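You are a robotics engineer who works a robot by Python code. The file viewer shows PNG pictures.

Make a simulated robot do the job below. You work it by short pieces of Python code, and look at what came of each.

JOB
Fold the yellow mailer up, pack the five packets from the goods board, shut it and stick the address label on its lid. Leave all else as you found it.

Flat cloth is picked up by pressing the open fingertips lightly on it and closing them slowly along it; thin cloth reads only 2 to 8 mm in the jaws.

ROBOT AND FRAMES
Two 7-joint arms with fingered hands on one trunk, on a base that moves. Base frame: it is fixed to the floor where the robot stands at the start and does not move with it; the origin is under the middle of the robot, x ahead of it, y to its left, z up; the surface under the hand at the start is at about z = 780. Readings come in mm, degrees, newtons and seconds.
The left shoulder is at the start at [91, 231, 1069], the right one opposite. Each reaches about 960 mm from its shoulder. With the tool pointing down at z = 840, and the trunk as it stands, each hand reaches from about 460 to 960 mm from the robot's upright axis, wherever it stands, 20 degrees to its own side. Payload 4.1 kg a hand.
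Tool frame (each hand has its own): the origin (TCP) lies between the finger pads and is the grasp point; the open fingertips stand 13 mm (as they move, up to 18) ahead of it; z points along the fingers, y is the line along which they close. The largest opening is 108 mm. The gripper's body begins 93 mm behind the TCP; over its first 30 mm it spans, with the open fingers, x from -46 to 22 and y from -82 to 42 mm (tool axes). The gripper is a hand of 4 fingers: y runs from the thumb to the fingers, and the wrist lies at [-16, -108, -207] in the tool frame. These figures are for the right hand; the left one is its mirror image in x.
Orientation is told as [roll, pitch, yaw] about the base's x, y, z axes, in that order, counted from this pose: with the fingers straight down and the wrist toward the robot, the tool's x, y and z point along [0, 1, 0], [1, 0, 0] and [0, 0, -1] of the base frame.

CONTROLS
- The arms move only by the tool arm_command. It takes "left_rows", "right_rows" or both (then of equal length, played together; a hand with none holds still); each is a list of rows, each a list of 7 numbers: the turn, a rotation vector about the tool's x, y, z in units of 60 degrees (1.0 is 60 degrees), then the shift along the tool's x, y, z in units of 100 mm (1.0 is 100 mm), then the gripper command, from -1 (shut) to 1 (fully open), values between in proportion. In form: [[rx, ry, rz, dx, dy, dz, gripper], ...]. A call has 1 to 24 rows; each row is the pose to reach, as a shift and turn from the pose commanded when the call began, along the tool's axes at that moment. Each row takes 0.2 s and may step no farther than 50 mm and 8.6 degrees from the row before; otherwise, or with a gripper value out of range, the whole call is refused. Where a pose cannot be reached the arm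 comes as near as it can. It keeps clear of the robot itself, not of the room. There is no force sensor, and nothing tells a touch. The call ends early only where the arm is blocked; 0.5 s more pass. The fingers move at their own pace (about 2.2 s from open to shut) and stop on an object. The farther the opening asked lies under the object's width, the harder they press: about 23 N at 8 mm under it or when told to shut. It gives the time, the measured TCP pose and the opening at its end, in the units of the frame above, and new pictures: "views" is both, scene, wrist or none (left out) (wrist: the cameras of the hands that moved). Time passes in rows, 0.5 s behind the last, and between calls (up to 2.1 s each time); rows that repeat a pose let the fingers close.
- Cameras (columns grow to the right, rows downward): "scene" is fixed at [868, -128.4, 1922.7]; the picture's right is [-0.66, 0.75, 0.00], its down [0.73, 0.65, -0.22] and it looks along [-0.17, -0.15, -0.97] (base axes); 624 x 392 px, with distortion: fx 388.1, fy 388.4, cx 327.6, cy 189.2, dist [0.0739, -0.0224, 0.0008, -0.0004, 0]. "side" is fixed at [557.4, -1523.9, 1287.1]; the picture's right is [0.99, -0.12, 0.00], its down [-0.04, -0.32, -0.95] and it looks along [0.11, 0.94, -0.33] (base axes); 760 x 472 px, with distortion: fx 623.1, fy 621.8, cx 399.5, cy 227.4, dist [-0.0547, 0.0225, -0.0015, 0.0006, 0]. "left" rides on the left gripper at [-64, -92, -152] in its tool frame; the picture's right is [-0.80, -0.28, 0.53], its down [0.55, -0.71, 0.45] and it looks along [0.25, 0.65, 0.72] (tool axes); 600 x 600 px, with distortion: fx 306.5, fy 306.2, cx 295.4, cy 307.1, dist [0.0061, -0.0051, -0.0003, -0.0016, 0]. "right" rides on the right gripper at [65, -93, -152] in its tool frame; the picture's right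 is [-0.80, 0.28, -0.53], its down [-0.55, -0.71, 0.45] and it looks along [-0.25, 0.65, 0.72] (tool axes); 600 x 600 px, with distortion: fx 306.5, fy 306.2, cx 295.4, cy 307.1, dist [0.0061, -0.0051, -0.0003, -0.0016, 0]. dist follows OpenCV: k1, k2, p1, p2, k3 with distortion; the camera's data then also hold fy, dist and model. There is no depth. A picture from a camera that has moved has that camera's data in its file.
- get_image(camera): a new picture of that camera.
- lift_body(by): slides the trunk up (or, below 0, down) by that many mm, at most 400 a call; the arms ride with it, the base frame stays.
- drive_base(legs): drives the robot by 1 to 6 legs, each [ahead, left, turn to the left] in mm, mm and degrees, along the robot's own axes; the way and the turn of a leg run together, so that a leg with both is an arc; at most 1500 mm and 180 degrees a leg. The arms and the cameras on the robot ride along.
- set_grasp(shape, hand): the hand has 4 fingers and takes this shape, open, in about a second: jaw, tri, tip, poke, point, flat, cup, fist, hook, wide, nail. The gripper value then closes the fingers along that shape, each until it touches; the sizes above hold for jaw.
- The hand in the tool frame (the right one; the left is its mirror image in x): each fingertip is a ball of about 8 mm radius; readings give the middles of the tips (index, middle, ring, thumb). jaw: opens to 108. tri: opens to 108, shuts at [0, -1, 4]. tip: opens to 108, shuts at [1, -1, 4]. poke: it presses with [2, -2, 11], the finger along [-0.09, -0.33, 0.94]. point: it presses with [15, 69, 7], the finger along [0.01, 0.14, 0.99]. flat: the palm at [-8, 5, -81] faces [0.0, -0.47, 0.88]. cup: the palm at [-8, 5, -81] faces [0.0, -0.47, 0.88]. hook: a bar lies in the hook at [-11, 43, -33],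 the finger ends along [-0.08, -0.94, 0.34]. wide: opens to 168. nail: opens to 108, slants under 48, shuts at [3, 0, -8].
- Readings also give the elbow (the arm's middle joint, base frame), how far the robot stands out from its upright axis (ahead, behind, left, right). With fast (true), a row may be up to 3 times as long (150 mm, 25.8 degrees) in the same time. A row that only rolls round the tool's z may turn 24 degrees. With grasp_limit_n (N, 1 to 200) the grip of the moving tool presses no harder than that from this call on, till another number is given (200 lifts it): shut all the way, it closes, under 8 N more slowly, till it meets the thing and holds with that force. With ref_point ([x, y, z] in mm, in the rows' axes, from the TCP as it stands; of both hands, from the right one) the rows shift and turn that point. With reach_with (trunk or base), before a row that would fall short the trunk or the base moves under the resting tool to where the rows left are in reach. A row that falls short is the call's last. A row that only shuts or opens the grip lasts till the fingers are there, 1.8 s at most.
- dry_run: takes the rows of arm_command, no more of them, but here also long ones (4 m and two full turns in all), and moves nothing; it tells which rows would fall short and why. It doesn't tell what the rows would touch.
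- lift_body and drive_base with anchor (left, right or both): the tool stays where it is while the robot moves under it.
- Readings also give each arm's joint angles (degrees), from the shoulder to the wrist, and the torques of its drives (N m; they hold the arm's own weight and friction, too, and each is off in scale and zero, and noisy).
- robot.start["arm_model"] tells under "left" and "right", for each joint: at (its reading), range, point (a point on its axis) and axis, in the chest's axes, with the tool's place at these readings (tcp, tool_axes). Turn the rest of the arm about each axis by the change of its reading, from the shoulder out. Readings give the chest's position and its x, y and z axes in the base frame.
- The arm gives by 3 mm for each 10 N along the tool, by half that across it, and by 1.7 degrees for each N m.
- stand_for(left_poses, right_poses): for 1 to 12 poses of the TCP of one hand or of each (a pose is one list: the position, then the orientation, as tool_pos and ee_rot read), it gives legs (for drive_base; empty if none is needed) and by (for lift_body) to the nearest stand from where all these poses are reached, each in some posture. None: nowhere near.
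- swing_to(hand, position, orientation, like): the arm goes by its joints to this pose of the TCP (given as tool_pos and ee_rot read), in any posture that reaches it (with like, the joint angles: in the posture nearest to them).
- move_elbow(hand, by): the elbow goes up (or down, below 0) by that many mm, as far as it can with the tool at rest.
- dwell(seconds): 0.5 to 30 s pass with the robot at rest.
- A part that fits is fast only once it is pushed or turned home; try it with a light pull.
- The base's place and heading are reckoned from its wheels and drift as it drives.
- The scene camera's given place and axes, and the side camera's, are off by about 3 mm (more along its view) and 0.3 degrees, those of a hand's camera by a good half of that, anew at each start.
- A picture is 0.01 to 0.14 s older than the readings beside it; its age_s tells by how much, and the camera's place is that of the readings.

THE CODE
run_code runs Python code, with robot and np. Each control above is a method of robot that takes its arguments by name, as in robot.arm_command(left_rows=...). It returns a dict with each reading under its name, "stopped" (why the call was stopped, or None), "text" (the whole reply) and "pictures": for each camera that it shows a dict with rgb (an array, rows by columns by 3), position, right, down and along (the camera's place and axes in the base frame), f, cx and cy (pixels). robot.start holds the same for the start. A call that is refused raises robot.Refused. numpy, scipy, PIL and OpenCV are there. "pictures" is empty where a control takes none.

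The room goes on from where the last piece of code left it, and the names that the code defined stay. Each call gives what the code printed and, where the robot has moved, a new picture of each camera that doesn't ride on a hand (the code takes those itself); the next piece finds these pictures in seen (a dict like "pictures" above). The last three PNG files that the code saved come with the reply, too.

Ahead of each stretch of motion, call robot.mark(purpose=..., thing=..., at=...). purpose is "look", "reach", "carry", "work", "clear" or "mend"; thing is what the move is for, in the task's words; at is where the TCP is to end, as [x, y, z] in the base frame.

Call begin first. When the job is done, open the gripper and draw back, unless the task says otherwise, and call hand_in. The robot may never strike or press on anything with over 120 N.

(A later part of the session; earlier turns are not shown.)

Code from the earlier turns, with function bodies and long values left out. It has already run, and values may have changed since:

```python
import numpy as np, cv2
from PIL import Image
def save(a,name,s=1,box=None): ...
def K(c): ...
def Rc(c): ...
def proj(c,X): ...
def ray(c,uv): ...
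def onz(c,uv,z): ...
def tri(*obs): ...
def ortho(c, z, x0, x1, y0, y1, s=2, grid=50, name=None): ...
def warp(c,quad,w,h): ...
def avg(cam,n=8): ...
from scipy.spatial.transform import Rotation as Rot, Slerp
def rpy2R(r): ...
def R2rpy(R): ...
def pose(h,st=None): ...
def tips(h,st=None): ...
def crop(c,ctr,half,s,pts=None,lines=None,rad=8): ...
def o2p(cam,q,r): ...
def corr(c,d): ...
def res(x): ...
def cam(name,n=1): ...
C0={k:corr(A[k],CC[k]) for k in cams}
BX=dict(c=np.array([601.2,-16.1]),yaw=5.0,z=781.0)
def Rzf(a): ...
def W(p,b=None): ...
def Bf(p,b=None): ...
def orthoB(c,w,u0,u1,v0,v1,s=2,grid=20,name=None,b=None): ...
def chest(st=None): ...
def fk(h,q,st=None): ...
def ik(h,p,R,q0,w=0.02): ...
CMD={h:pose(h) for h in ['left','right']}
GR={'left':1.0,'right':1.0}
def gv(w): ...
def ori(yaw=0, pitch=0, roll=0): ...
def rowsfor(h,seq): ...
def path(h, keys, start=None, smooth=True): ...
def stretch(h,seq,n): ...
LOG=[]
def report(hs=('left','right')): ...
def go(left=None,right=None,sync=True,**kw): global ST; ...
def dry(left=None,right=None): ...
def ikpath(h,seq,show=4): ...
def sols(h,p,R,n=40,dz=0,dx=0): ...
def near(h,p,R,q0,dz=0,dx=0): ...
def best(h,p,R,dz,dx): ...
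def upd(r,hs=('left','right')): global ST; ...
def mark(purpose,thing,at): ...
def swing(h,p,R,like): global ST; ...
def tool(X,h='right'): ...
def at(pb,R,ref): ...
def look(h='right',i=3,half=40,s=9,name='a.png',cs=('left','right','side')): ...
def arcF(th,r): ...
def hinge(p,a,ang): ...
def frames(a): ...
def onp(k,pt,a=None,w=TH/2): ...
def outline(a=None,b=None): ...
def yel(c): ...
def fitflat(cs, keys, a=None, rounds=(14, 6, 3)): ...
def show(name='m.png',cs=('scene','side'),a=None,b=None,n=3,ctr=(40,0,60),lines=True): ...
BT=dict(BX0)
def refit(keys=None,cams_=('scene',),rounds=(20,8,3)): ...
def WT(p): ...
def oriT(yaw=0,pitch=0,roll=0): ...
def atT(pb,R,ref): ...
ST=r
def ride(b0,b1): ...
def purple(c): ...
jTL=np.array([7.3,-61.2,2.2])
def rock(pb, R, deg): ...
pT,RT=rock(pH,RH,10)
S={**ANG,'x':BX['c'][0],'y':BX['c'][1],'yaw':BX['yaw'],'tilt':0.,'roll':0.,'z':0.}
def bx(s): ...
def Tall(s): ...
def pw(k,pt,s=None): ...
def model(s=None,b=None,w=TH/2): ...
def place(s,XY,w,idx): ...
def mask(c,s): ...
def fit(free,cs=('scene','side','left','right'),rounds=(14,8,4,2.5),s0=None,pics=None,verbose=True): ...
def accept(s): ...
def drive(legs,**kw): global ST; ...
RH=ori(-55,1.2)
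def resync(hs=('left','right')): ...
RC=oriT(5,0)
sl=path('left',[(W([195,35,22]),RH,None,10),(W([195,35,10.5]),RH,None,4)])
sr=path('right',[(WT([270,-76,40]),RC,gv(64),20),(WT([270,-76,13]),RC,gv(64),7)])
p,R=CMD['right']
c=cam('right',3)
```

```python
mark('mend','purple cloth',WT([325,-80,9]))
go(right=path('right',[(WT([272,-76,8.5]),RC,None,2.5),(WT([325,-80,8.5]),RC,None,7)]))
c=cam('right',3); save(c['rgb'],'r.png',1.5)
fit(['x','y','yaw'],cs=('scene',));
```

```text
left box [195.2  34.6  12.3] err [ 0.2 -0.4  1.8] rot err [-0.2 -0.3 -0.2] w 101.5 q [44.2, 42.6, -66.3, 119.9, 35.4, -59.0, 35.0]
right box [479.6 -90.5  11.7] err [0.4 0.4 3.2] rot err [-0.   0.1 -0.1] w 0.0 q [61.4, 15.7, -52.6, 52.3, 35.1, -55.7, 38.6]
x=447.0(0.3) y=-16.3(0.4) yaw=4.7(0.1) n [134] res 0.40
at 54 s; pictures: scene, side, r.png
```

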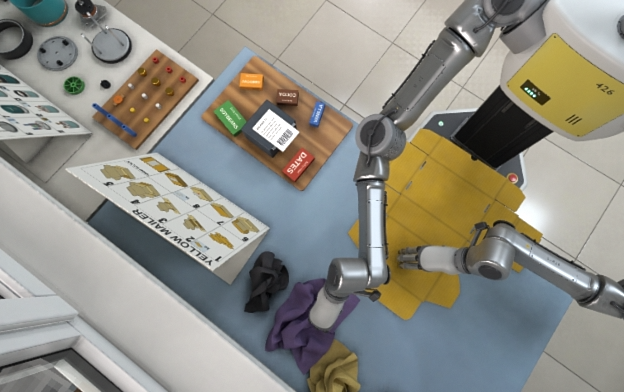

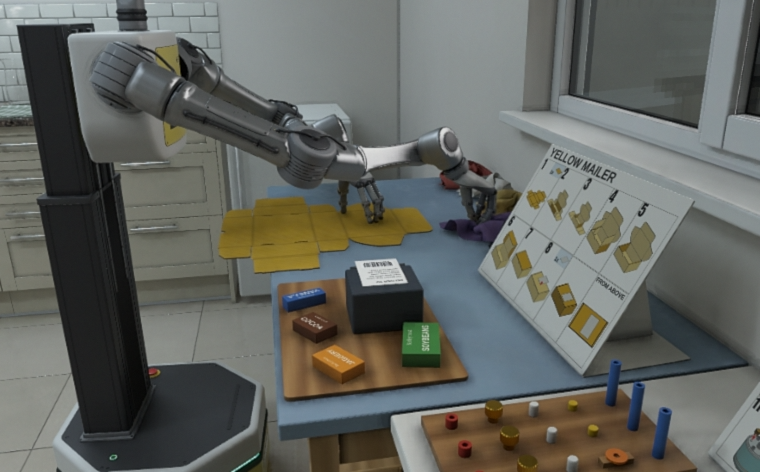

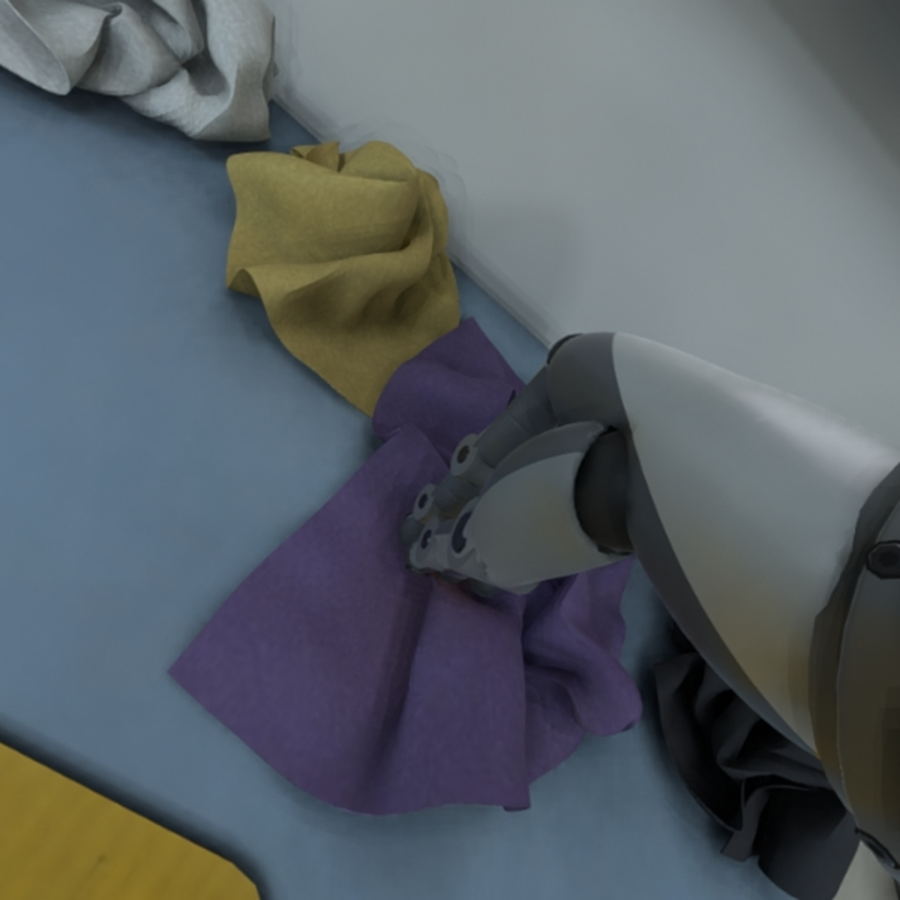

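```python
tp=np.array([0,2,4.5]); R2=oriT(5,20)
mark('mend','purple cloth',atT([405,-95,5],R2,tp))
sr=path('right',[(atT([365,-88,5],oriT(5,11),tp),oriT(5,11),None,10),(atT([405,-95,5],R2,tp),R2,None,10)])
ikpath('right',sr); go(right=sr)
c=cam('right',3); save(c['rgb'],'r.png',1.5)
mark('clear','purple cloth',W([430,-150,110]))
p,R=CMD['right']
sr=path('right',[(p+[0,0,4],R,gv(14),3,2),(p+[-6,0,45],R,gv(30),14),(W([480,-140,110]),oriT(0,10),gv(45),28),(W([430,-190,115]),ori(-10,-4),gv(56),28)])
sl=path('left',[(W([195,45,42]),None,None,8)])
go(left=sl,right=sr,grasp_limit_n=200)
cS=cam('scene',5)
a=orthoB(C0['scene'],15,140,560,-260,120,2,grid=40,b=BT); b=orthoB(cS,15,140,560,-260,120,2,grid=40,b=BT)
Image.fromarray(np.hstack([a,b])).save('a.png'); print(purple(C0['scene']),purple(cS))
save(cam('right',3)['rgb'],'r2.png',1.5)
```

```text
0 [ 61.  15. -53.  50.  33. -51.  39.] err 0.0 elbow [ 519. -250. 1011.]
4 [ 60.  13. -53.  43.  24. -37.  44.] err 0.0 elbow [ 517. -237. 1005.]
7 [ 63.   9. -54.  28.  19. -23.  47.] err 0.0 elbow [ 519. -204. 1013.]
left box [195.2  34.9  12.1] err [ 0.2 -0.1  1.6] rot err [ 0.1 -0.3 -0.2] w 100.7 q [44.3, 42.6, -66.3, 119.8, 35.6, -59.1, 35.0]
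right box [ 557.7 -105.4   12.7] err [1.8 0.4 4.2] rot err [ 0.3 -0.   0.3] w 0.0 q [62.4, 9.5, -53.0, 30.6, 18.8, -24.8, 46.3]
left box [194.9  43.3  41.8] err [-0.1 -1.7 -0.2] rot err [-0.  -0.1 -0.1] w 106.9 q [46.0, 45.1, -64.6, 123.2, 38.6, -60.9, 35.6]
right box [ 431.5 -191.6  112.4] err [ 1.5 -1.6 -2.6] rot err [-0.  -0.2  0. ] w 53.0 q [58.8, 30.6, -45.6, 77.6, 35.7, -79.9, 51.7]
(array([ 427.51, -112.26,   19.  ]), np.int32(2138)) (array([ 421.7 , -118.28,   19.  ]), np.int32(4355))
at 60 s; pictures: scene, side, r.png, a.png, r2.png
```

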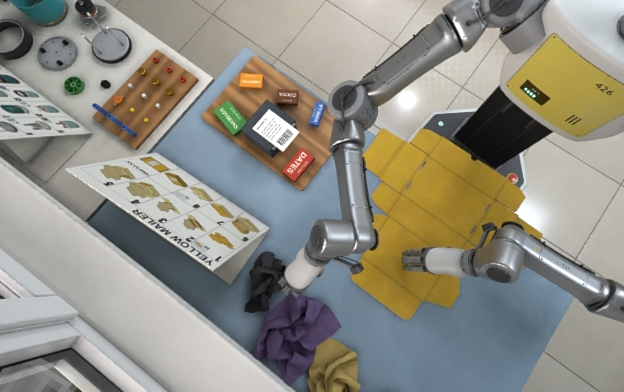

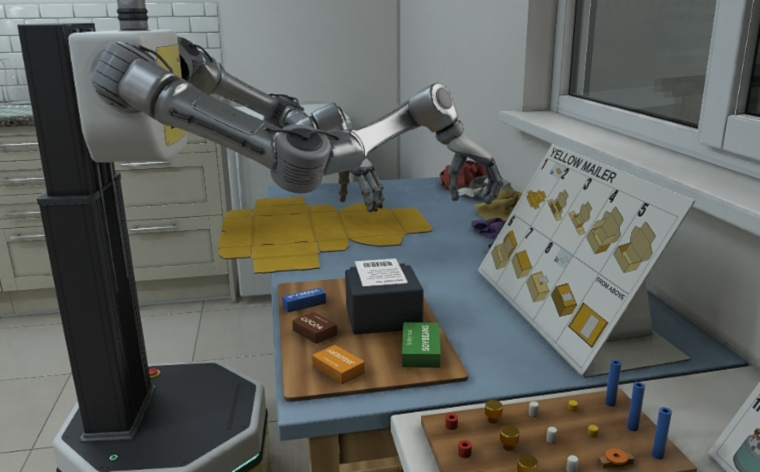

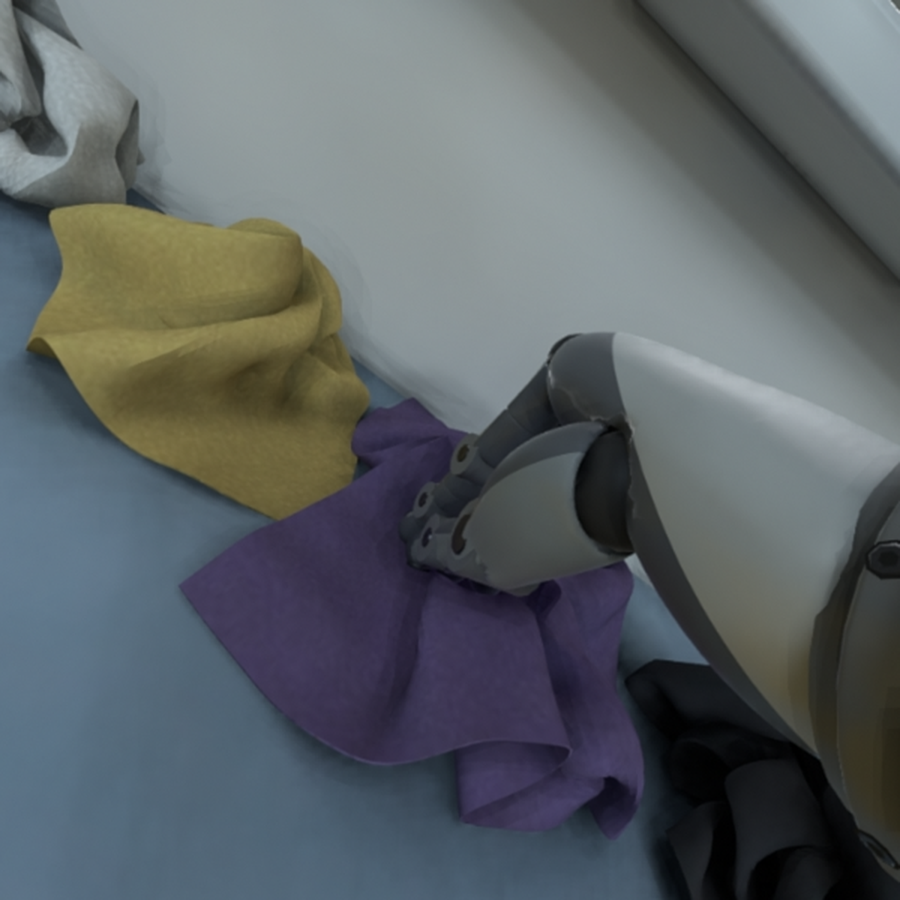

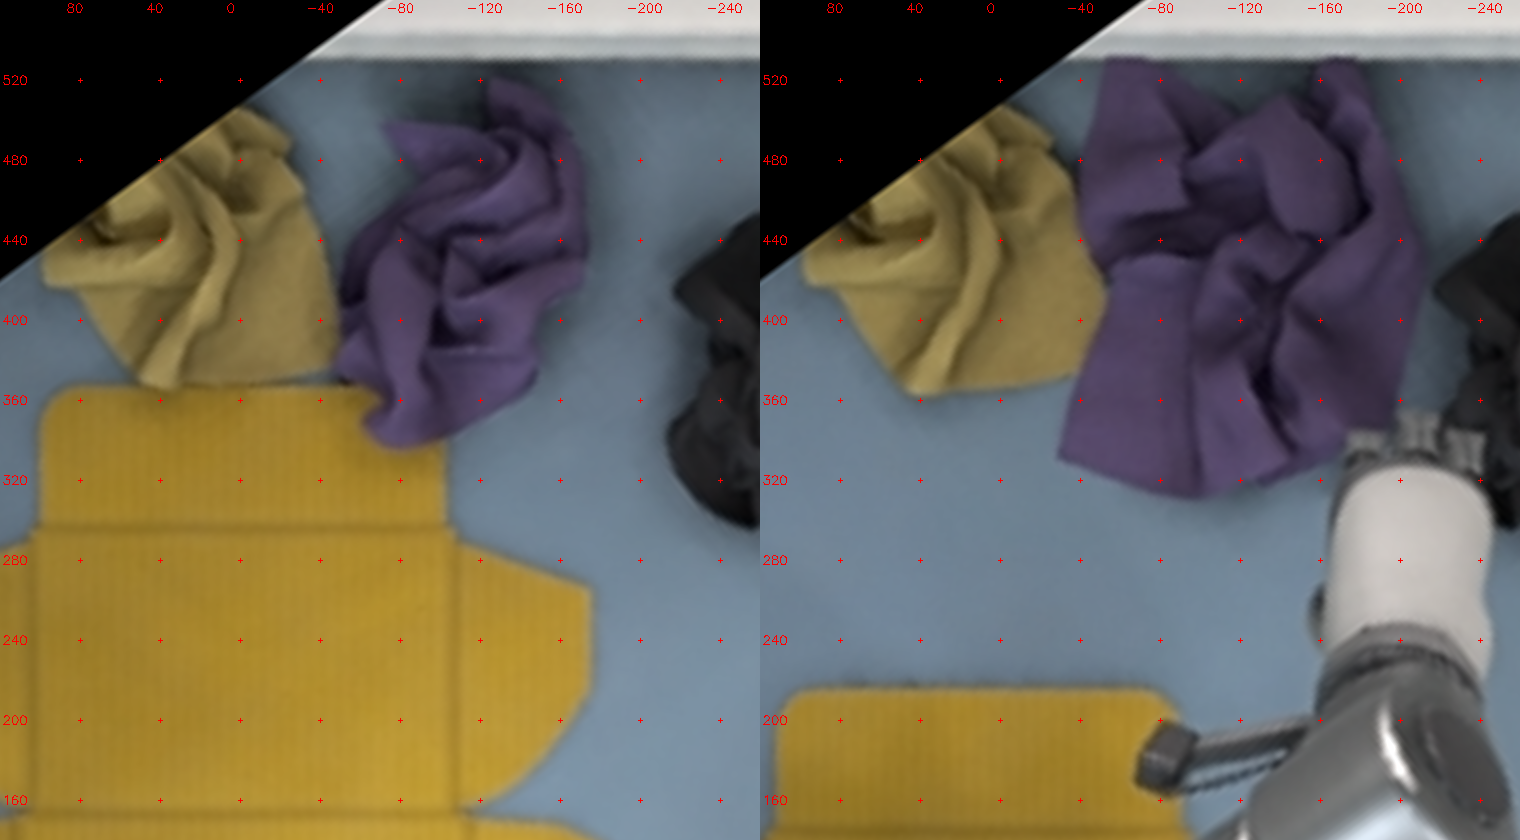

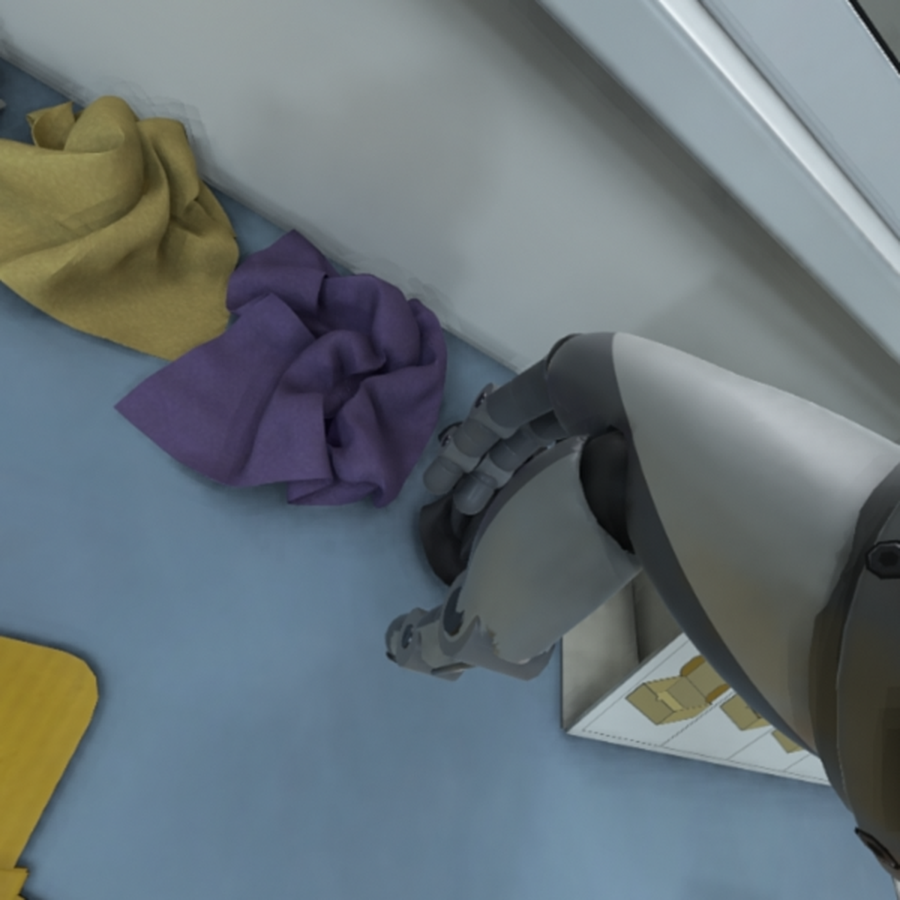

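```python
mark('reach','yellow mailer back wall',CMD['right'][0]-[215,0,0])
drive([[-215,0,0]]); resync()
upd(robot.set_grasp(shape='hook',hand='right'),()); print(ST['right_fingertips'])
accept(fit(['x','y','yaw'],cs=('scene','left')))
UE=-186-Bf(np.r_[BX['c'],781],BT)[0]; print(UE)
RH=ori(-55,1.2); pH=at([-62,90,10.3],RH,jTL); pT,RT=rock(pH,RH,11)
sl=path('left',[(pT+[0,0,14],RT,1.0,10),(pT+[0,0,6],RT,1.0,5),(pT+[0,0,-2.5],RT,1.0,2.5)])
mark('work','yellow mailer back wall',pT)
go(left=sl); print(Bf(tips('left')),ST['right_fingertips'])
S.update(tilt=10,B=-2); accept(fit(['x','y','yaw','tilt','B','L','T','dR']))
for k,pt in [('dR',(285,-118)),('dR',(265,-175)),('eBR',(147,-150)),('T',(368,-80))]: print(k,Bf(pw(k,(*pt,0))))
c=cam('side',8); im,_=crop(c,proj(c,pose('right')[0]+[-30,0,50]),60,9,tips('right')); Image.fromarray((255*(im/255.)**0.7).astype(np.uint8)).save('a.png')
show(cs=('left','right'))
```

```text
None [-131.7, 3.2, -0.4] [-123.3, 0.8, 1175.1]
moved [-216.      1.45    0.  ] -0.0520942430515729
left box [-20.8  62.   42.9] err [-0.6 -2.   0.9] rot err [ 0.   0.1 -0.1] w 106.9 q [46.0, 45.2, -64.6, 123.2, 38.9, -60.9, 35.6]
right box [ 216.8 -172.3  112.6] err [ 2.  -1.3 -2.4] rot err [-0.  -0.2  0. ] w 53.1 q [58.8, 30.6, -45.6, 77.6, 35.7, -79.9, 51.7]
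[[9.0, 53.3, -11.6], [-11.0, 43.1, -7.5], [-31.4, 34.9, -15.8], [12.9, 47.4, -24.9]]
x=448.5(0.2) y=-16.2(0.3) yaw=4.9(0.1) n [209, 127] res 0.47
-33.85466177780734
left box [-35.6  36.9  11.4] err [-0.1  1.2  0.2] rot err [ 0.1  0.  -0.1] w 106.9 q [39.1, 38.8, -68.5, 122.6, 15.9, -62.4, 38.1]
right box [ 213.5 -174.4  112.5] err [-0.9 -1.5 -0.1] rot err [ 0.1 -0.  -0. ] w 40.3 q [58.8, 30.6, -45.6, 77.5, 35.7, -79.9, 51.7]
[[ -7.72 -19.09  14.62]
 [  6.76  -8.05  16.71]
 [ 21.52   2.22  22.76]
 [-63.86  90.36   2.55]] [[8.8, 53.3, -12.9], [-11.3, 39.6, -10.7], [-29.0, 33.0, -18.0], [11.8, 46.4, -23.1]]
x=449.3(0.1) y=-17.2(0.2) yaw=4.9(0.0) tilt=6.7(0.2) B=-0.3(0.5) L=-1.7(0.6) T=4.8(1.0) dR=-1.7(0.9) n [205, 225, 113, 72] res 0.53
dR [ 283.34 -117.96   31.59]
dR [ 263.54 -174.94   28.32]
eBR [ 145.81 -150.     20.63]
T [365.4  -80.    44.59]
at 66 s; pictures: scene, side, a.png, m.png
```

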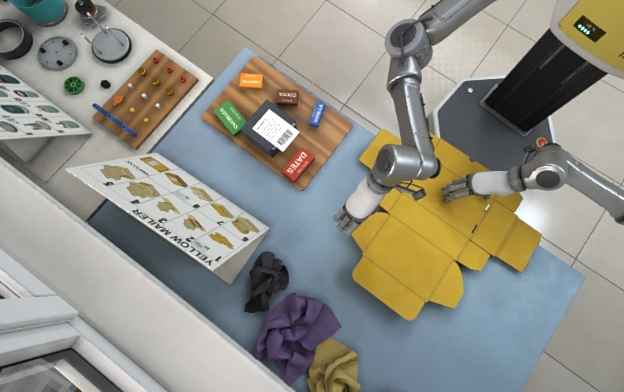

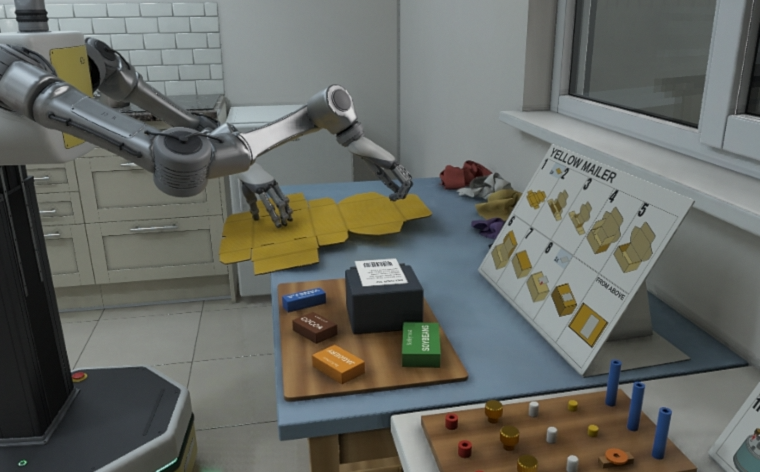

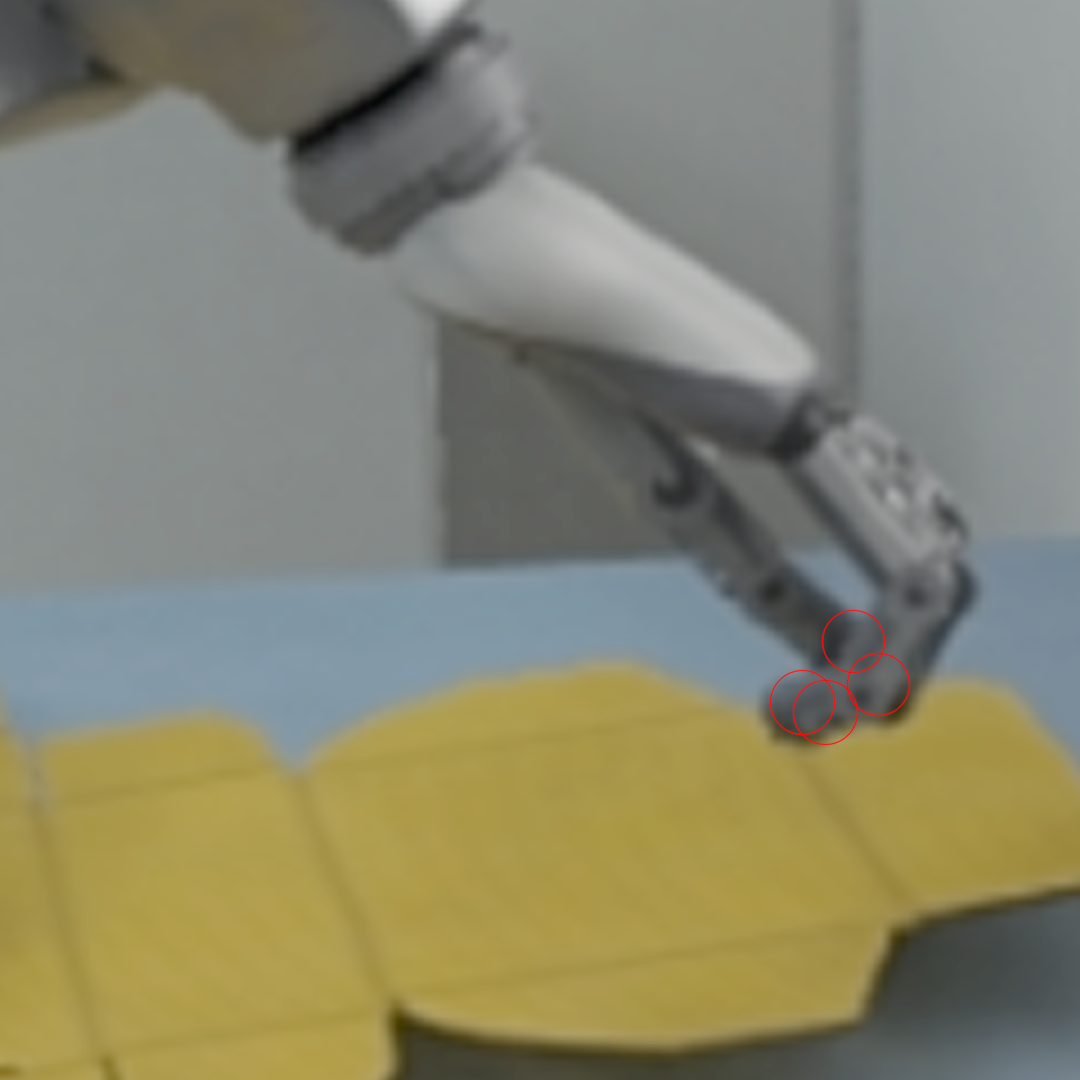

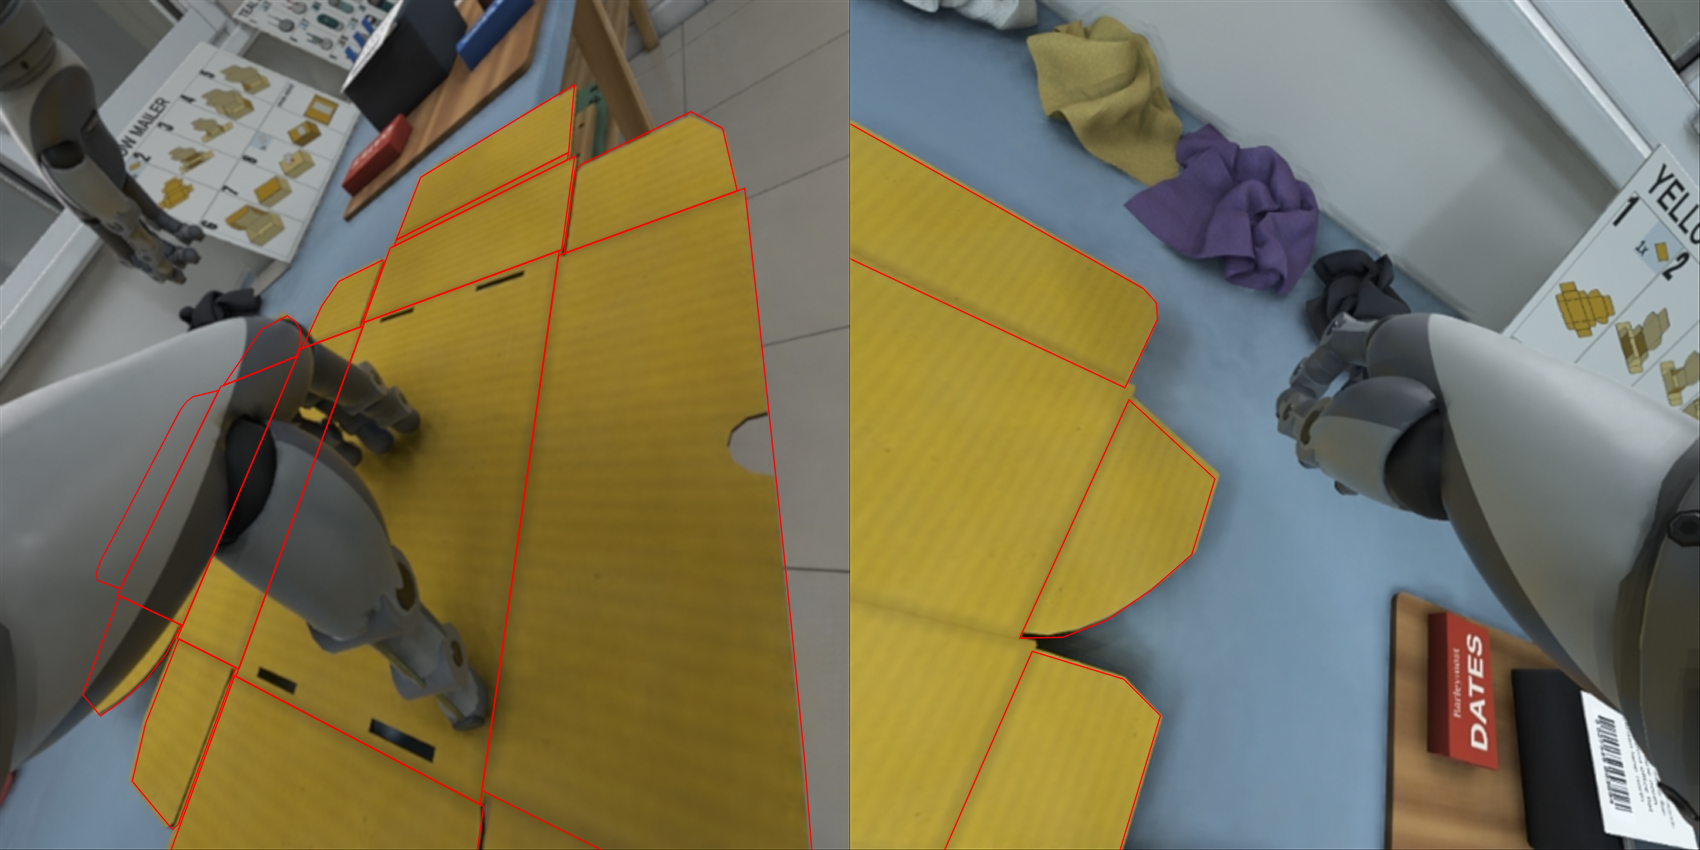

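```python
nI=np.array([0,30,-7.])
q0=np.array(ST['right_joint angles'])
for yaw,pit,rol in [(-15,-14,0),(0,-14,0),(0,-14,12),(10,-14,15),(0,-8,12)]:
    R=ori(yaw,pit,rol)
    for pb in ([260,-155,16],[285,-160,18]):
        q,e=ik('right',at(pb,R,nI),R,q0); print(yaw,pit,rol,pb,q.round(0),'%.1f'%e,'thumb',Bf(at(pb,R,nI)+R@[-1,-30,-9]).round(0))
R=ori(0,-14,10)
dry(right=path('right',[(at([285,-160,60],R,nI),R,None,20),(at([285,-160,18],R,nI),R,None,20),(at([260,-155,16],R,nI),R,None,20)]))
```

```text
-15 -14 0 [260, -155, 16] [ 63.  18. -49.  49.  41. -72.  48.] 0.0 thumb [ 204. -141.   32.]
-15 -14 0 [285, -160, 18] [ 70.  13. -53.  31.  48. -65.  41.] 0.1 thumb [ 229. -146.   34.]
0 -14 0 [260, -155, 16] [ 63.  20. -49.  49.  47. -68.  31.] 0.0 thumb [ 202. -156.   32.]
0 -14 0 [285, -160, 18] [ 70.  15. -51.  31.  53. -62.  23.] 0.1 thumb [ 227. -161.   34.]
0 -14 12 [260, -155, 16] [ 61.  22. -41.  49.  55. -65.  25.] 0.0 thumb [ 202. -159.   32.]
0 -14 12 [285, -160, 18] [ 70.  16. -45.  27.  64. -59.  14.] 0.1 thumb [ 227. -164.   34.]
10 -14 15 [260, -155, 16] [ 65.  20. -37.  38.  64. -65.   5.] 0.1 thumb [ 204. -170.   32.]
10 -14 15 [285, -160, 18] [ 74.  18. -60.  21.  89. -55.  -2.] 8.7 thumb [ 229. -175.   34.]
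0 -8 12 [260, -155, 16] [ 56.  25. -43.  58.  50. -61.  31.] 0.0 thumb [ 201. -158.   26.]
0 -8 12 [285, -160, 18] [ 61.  21. -42.  46.  53. -58.  25.] 0.0 thumb [ 226. -163.   28.]
every row is in reach
right fingertips at the last pose, as now bent (base frame): [[743.0, -139.0, 799.0], [732.0, -160.0, 797.0], [728.0, -180.0, 801.0], [739.0, -138.0, 811.0]]
at 66 s; pictures: scene, side
```

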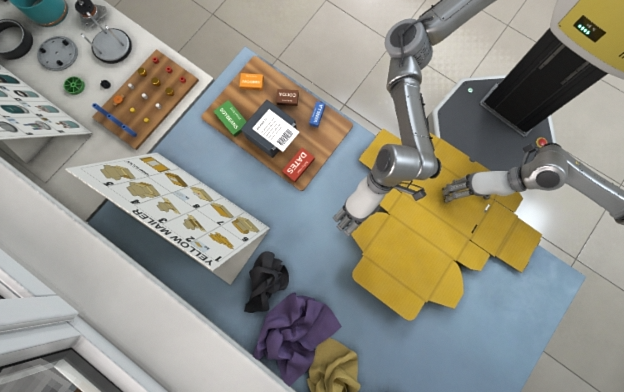

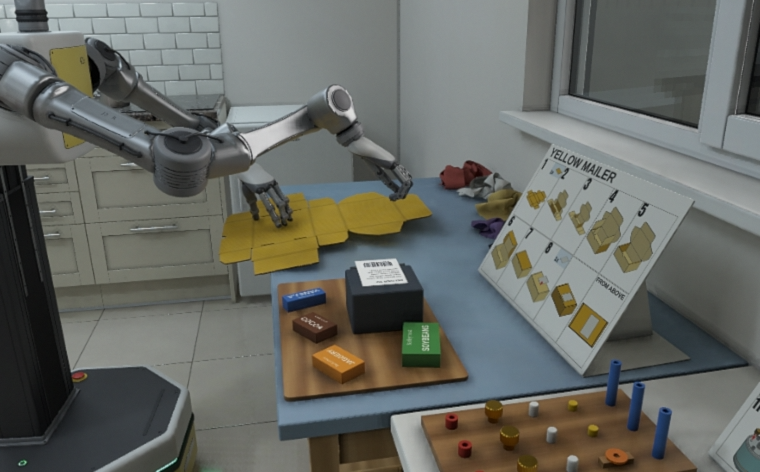

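```python
upd(robot.set_grasp(shape='nail',hand='right'),()); GR['right']=1.0
Ra=ori(12,-10); Rb=ori(12,-19)
sr=path('right',[(at([288,-168,62],Ra,nI),Ra,gv(44),16),(at([288,-168,16],Ra,nI),Ra,gv(44),12),(at([275,-164,15],ori(12,-15),nI),ori(12,-15),gv(44),7),(at([259,-160,15],Rb,nI),Rb,gv(44),7)])
ikpath('right',sr,2)
mark('reach','yellow mailer back wall',sr[-1][0])
go(right=sr); print(Bf(tips('right')))
accept(fit(['x','y','yaw','tilt','B','L','T','dR'])); show(cs=('side','right'),ctr=(170,0,40))
```

```text
0 [ 60.  30. -46.  73.  38. -76.  47.] err 0.0 elbow [ 298. -343. 1039.]
2 [ 62.  28. -47.  65.  44. -71.  36.] err 0.0 elbow [ 306. -329. 1047.]
4 [ 65.  25. -48.  54.  50. -67.  23.] err 0.0 elbow [ 316. -306. 1059.]
6 [ 68.  22. -48.  44.  55. -63.  12.] err 0.0 elbow [ 324. -278. 1068.]
8 [ 67.  20. -49.  40.  56. -60.  11.] err 0.0 elbow [ 323. -268. 1062.]
10 [ 68.  18. -50.  36.  57. -59.   9.] err 0.0 elbow [ 324. -255. 1062.]
12 [ 69.  17. -50.  33.  59. -63.   8.] err 0.0 elbow [ 327. -243. 1070.]
14 [ 69.  17. -50.  34.  59. -67.   9.] err 0.0 elbow [ 327. -245. 1070.]
left box [-36.   38.6  12.6] err [0.3 1.9 1.4] rot err [0.2 0.  0.2] w 105.3 q [39.1, 38.8, -68.5, 122.7, 15.9, -62.6, 38.1]
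right box [ 227.5 -165.7   19.7] err [-1.5  0.7  1.6] rot err [-0.1  0.1 -0. ] w 44.8 q [68.1, 18.5, -49.3, 38.7, 57.1, -69.0, 11.1]
[[ 257.93 -159.95   17.03]
 [ 241.76 -172.69   69.79]
 [ 245.05 -189.67   78.71]
 [ 202.67 -172.15   37.58]]
x=448.7(0.1) y=-16.3(0.3) yaw=5.0(0.0) tilt=8.2(0.2) B=-2.7(0.6) L=-1.2(0.9) T=-1.2(1.7) dR=-3.6(1.1) n [203, 211, 109, 55] res 0.58
at 71 s; pictures: scene, side, m.png
```

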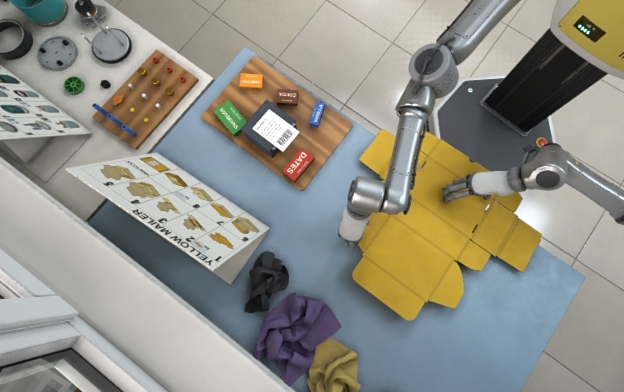

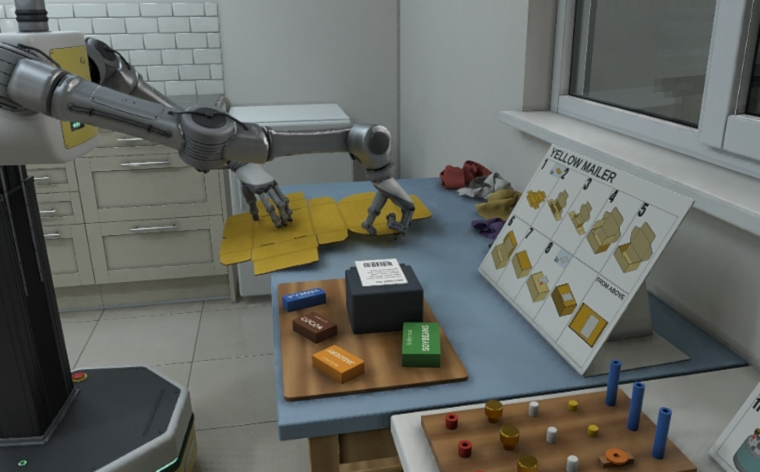

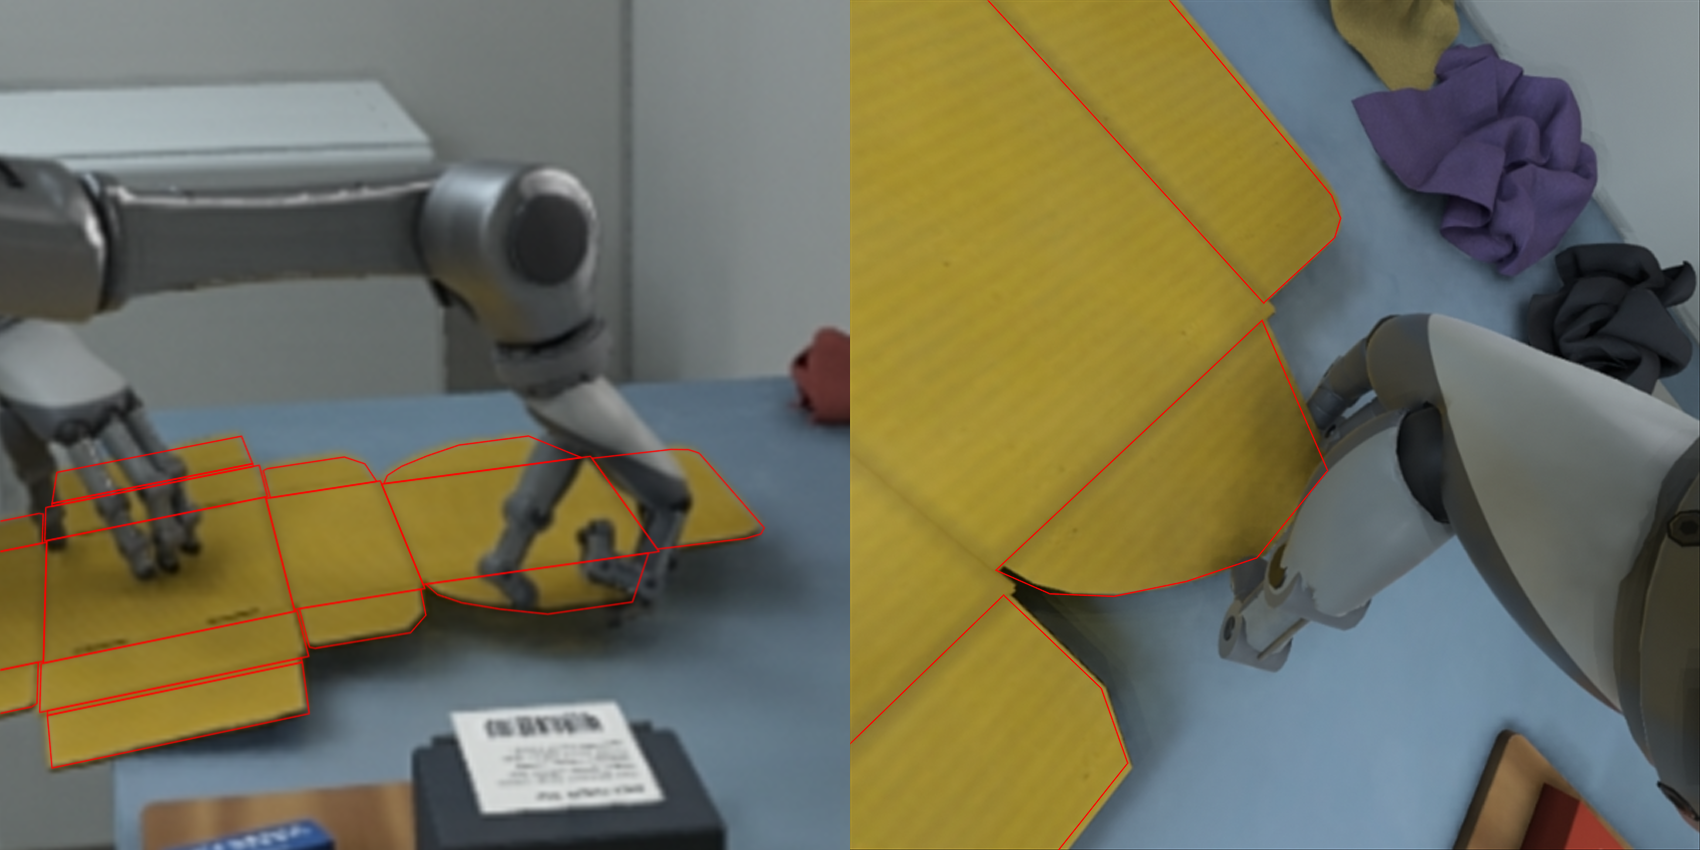

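```python
RH=ori(-70,0.5); pH=W([0,38,11])
mark('work','yellow mailer back wall',pH)
sl=path('left',[(W([-30,38,15.5]),ori(-57,-1),None,3),(W([-5,38,16]),ori(-68,0),None,8),(pH,RH,None,2.5)])
go(left=sl); print(Bf(tips('left')))
S.update(tilt=0,B=8); accept(fit(['x','y','yaw','tilt','B','L','dR']))
def arcB(th,r=185,v=-160,d=-9):
    t=np.radians(th); return np.array([74+r*np.cos(t)-d*np.sin(t),v,1.15+r*np.sin(t)+d*np.cos(t)])
def oB(th): return ori(12,np.interp(th,[5,100],[-19,10]))
sr=path('right',[(at(arcB(t),oB(t),nI),oB(t),None,14) for t in range(10,51,5)])
mark('work','yellow mailer back wall',sr[-1][0])
go(right=sr); print(Bf(tips('right'))[0],Bf(tips('left')))
S.update(B=45,L=3,dR=3); accept(fit(['x','y','yaw','tilt','B','L','T','dR'],rounds=(25,14,8,4,2.5))); show(cs=('scene','side','left','right'),ctr=(100,0,60))
```

```text
left box [-1.  39.1 13.1] err [-1.   1.1  2.1] rot err [-0.4 -0.3 -0.1] w 103.2 q [52.0, 42.9, -69.6, 113.0, 52.3, -50.2, 16.6]
right box [ 228.5 -167.4   19.3] err [-1.   0.   1.2] rot err [-0.1  0.2 -0. ] w 44.8 q [67.8, 18.7, -49.3, 39.5, 56.9, -69.3, 11.4]
[[ 11.54 -22.23  10.76]
 [ 28.08 -15.06  11.08]
 [ 46.27  -9.49  13.23]
 [-15.5   99.01   9.84]]
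x=447.0(0.2) y=-15.7(0.3) yaw=4.9(0.0) tilt=-0.1(0.2) B=4.7(0.6) L=5.3(0.6) dR=-0.3(0.7) n [205, 217, 90, 48] res 0.60
left box [ 1.6 37.4 13.3] err [-0.   0.1  2.3] rot err [-0.7 -0.3 -0.2] w 103.6 q [52.0, 43.0, -69.5, 113.0, 52.4, -49.8, 16.4]
right box [ 167.6 -166.   133.8] err [-2.4  0.3  0.9] rot err [-0.2  0.2  0.1] w 44.2 q [56.0, 37.2, -42.7, 90.2, 47.8, -79.3, 33.4]
[ 197.96 -160.25  137.76] [[ 14.17 -23.92  11.31]
 [ 32.38 -17.52  11.21]
 [ 48.9  -11.15  13.7 ]
 [-12.91  97.31   9.71]]
x=447.4(0.2) y=-16.3(0.2) yaw=5.0(0.0) tilt=0.6(0.2) B=39.5(0.5) L=12.4(0.7) T=-0.5(0.8) dR=12.4(0.5) n [165, 229, 112, 71] res 0.56
at 76 s; pictures: scene, side, m.png
```

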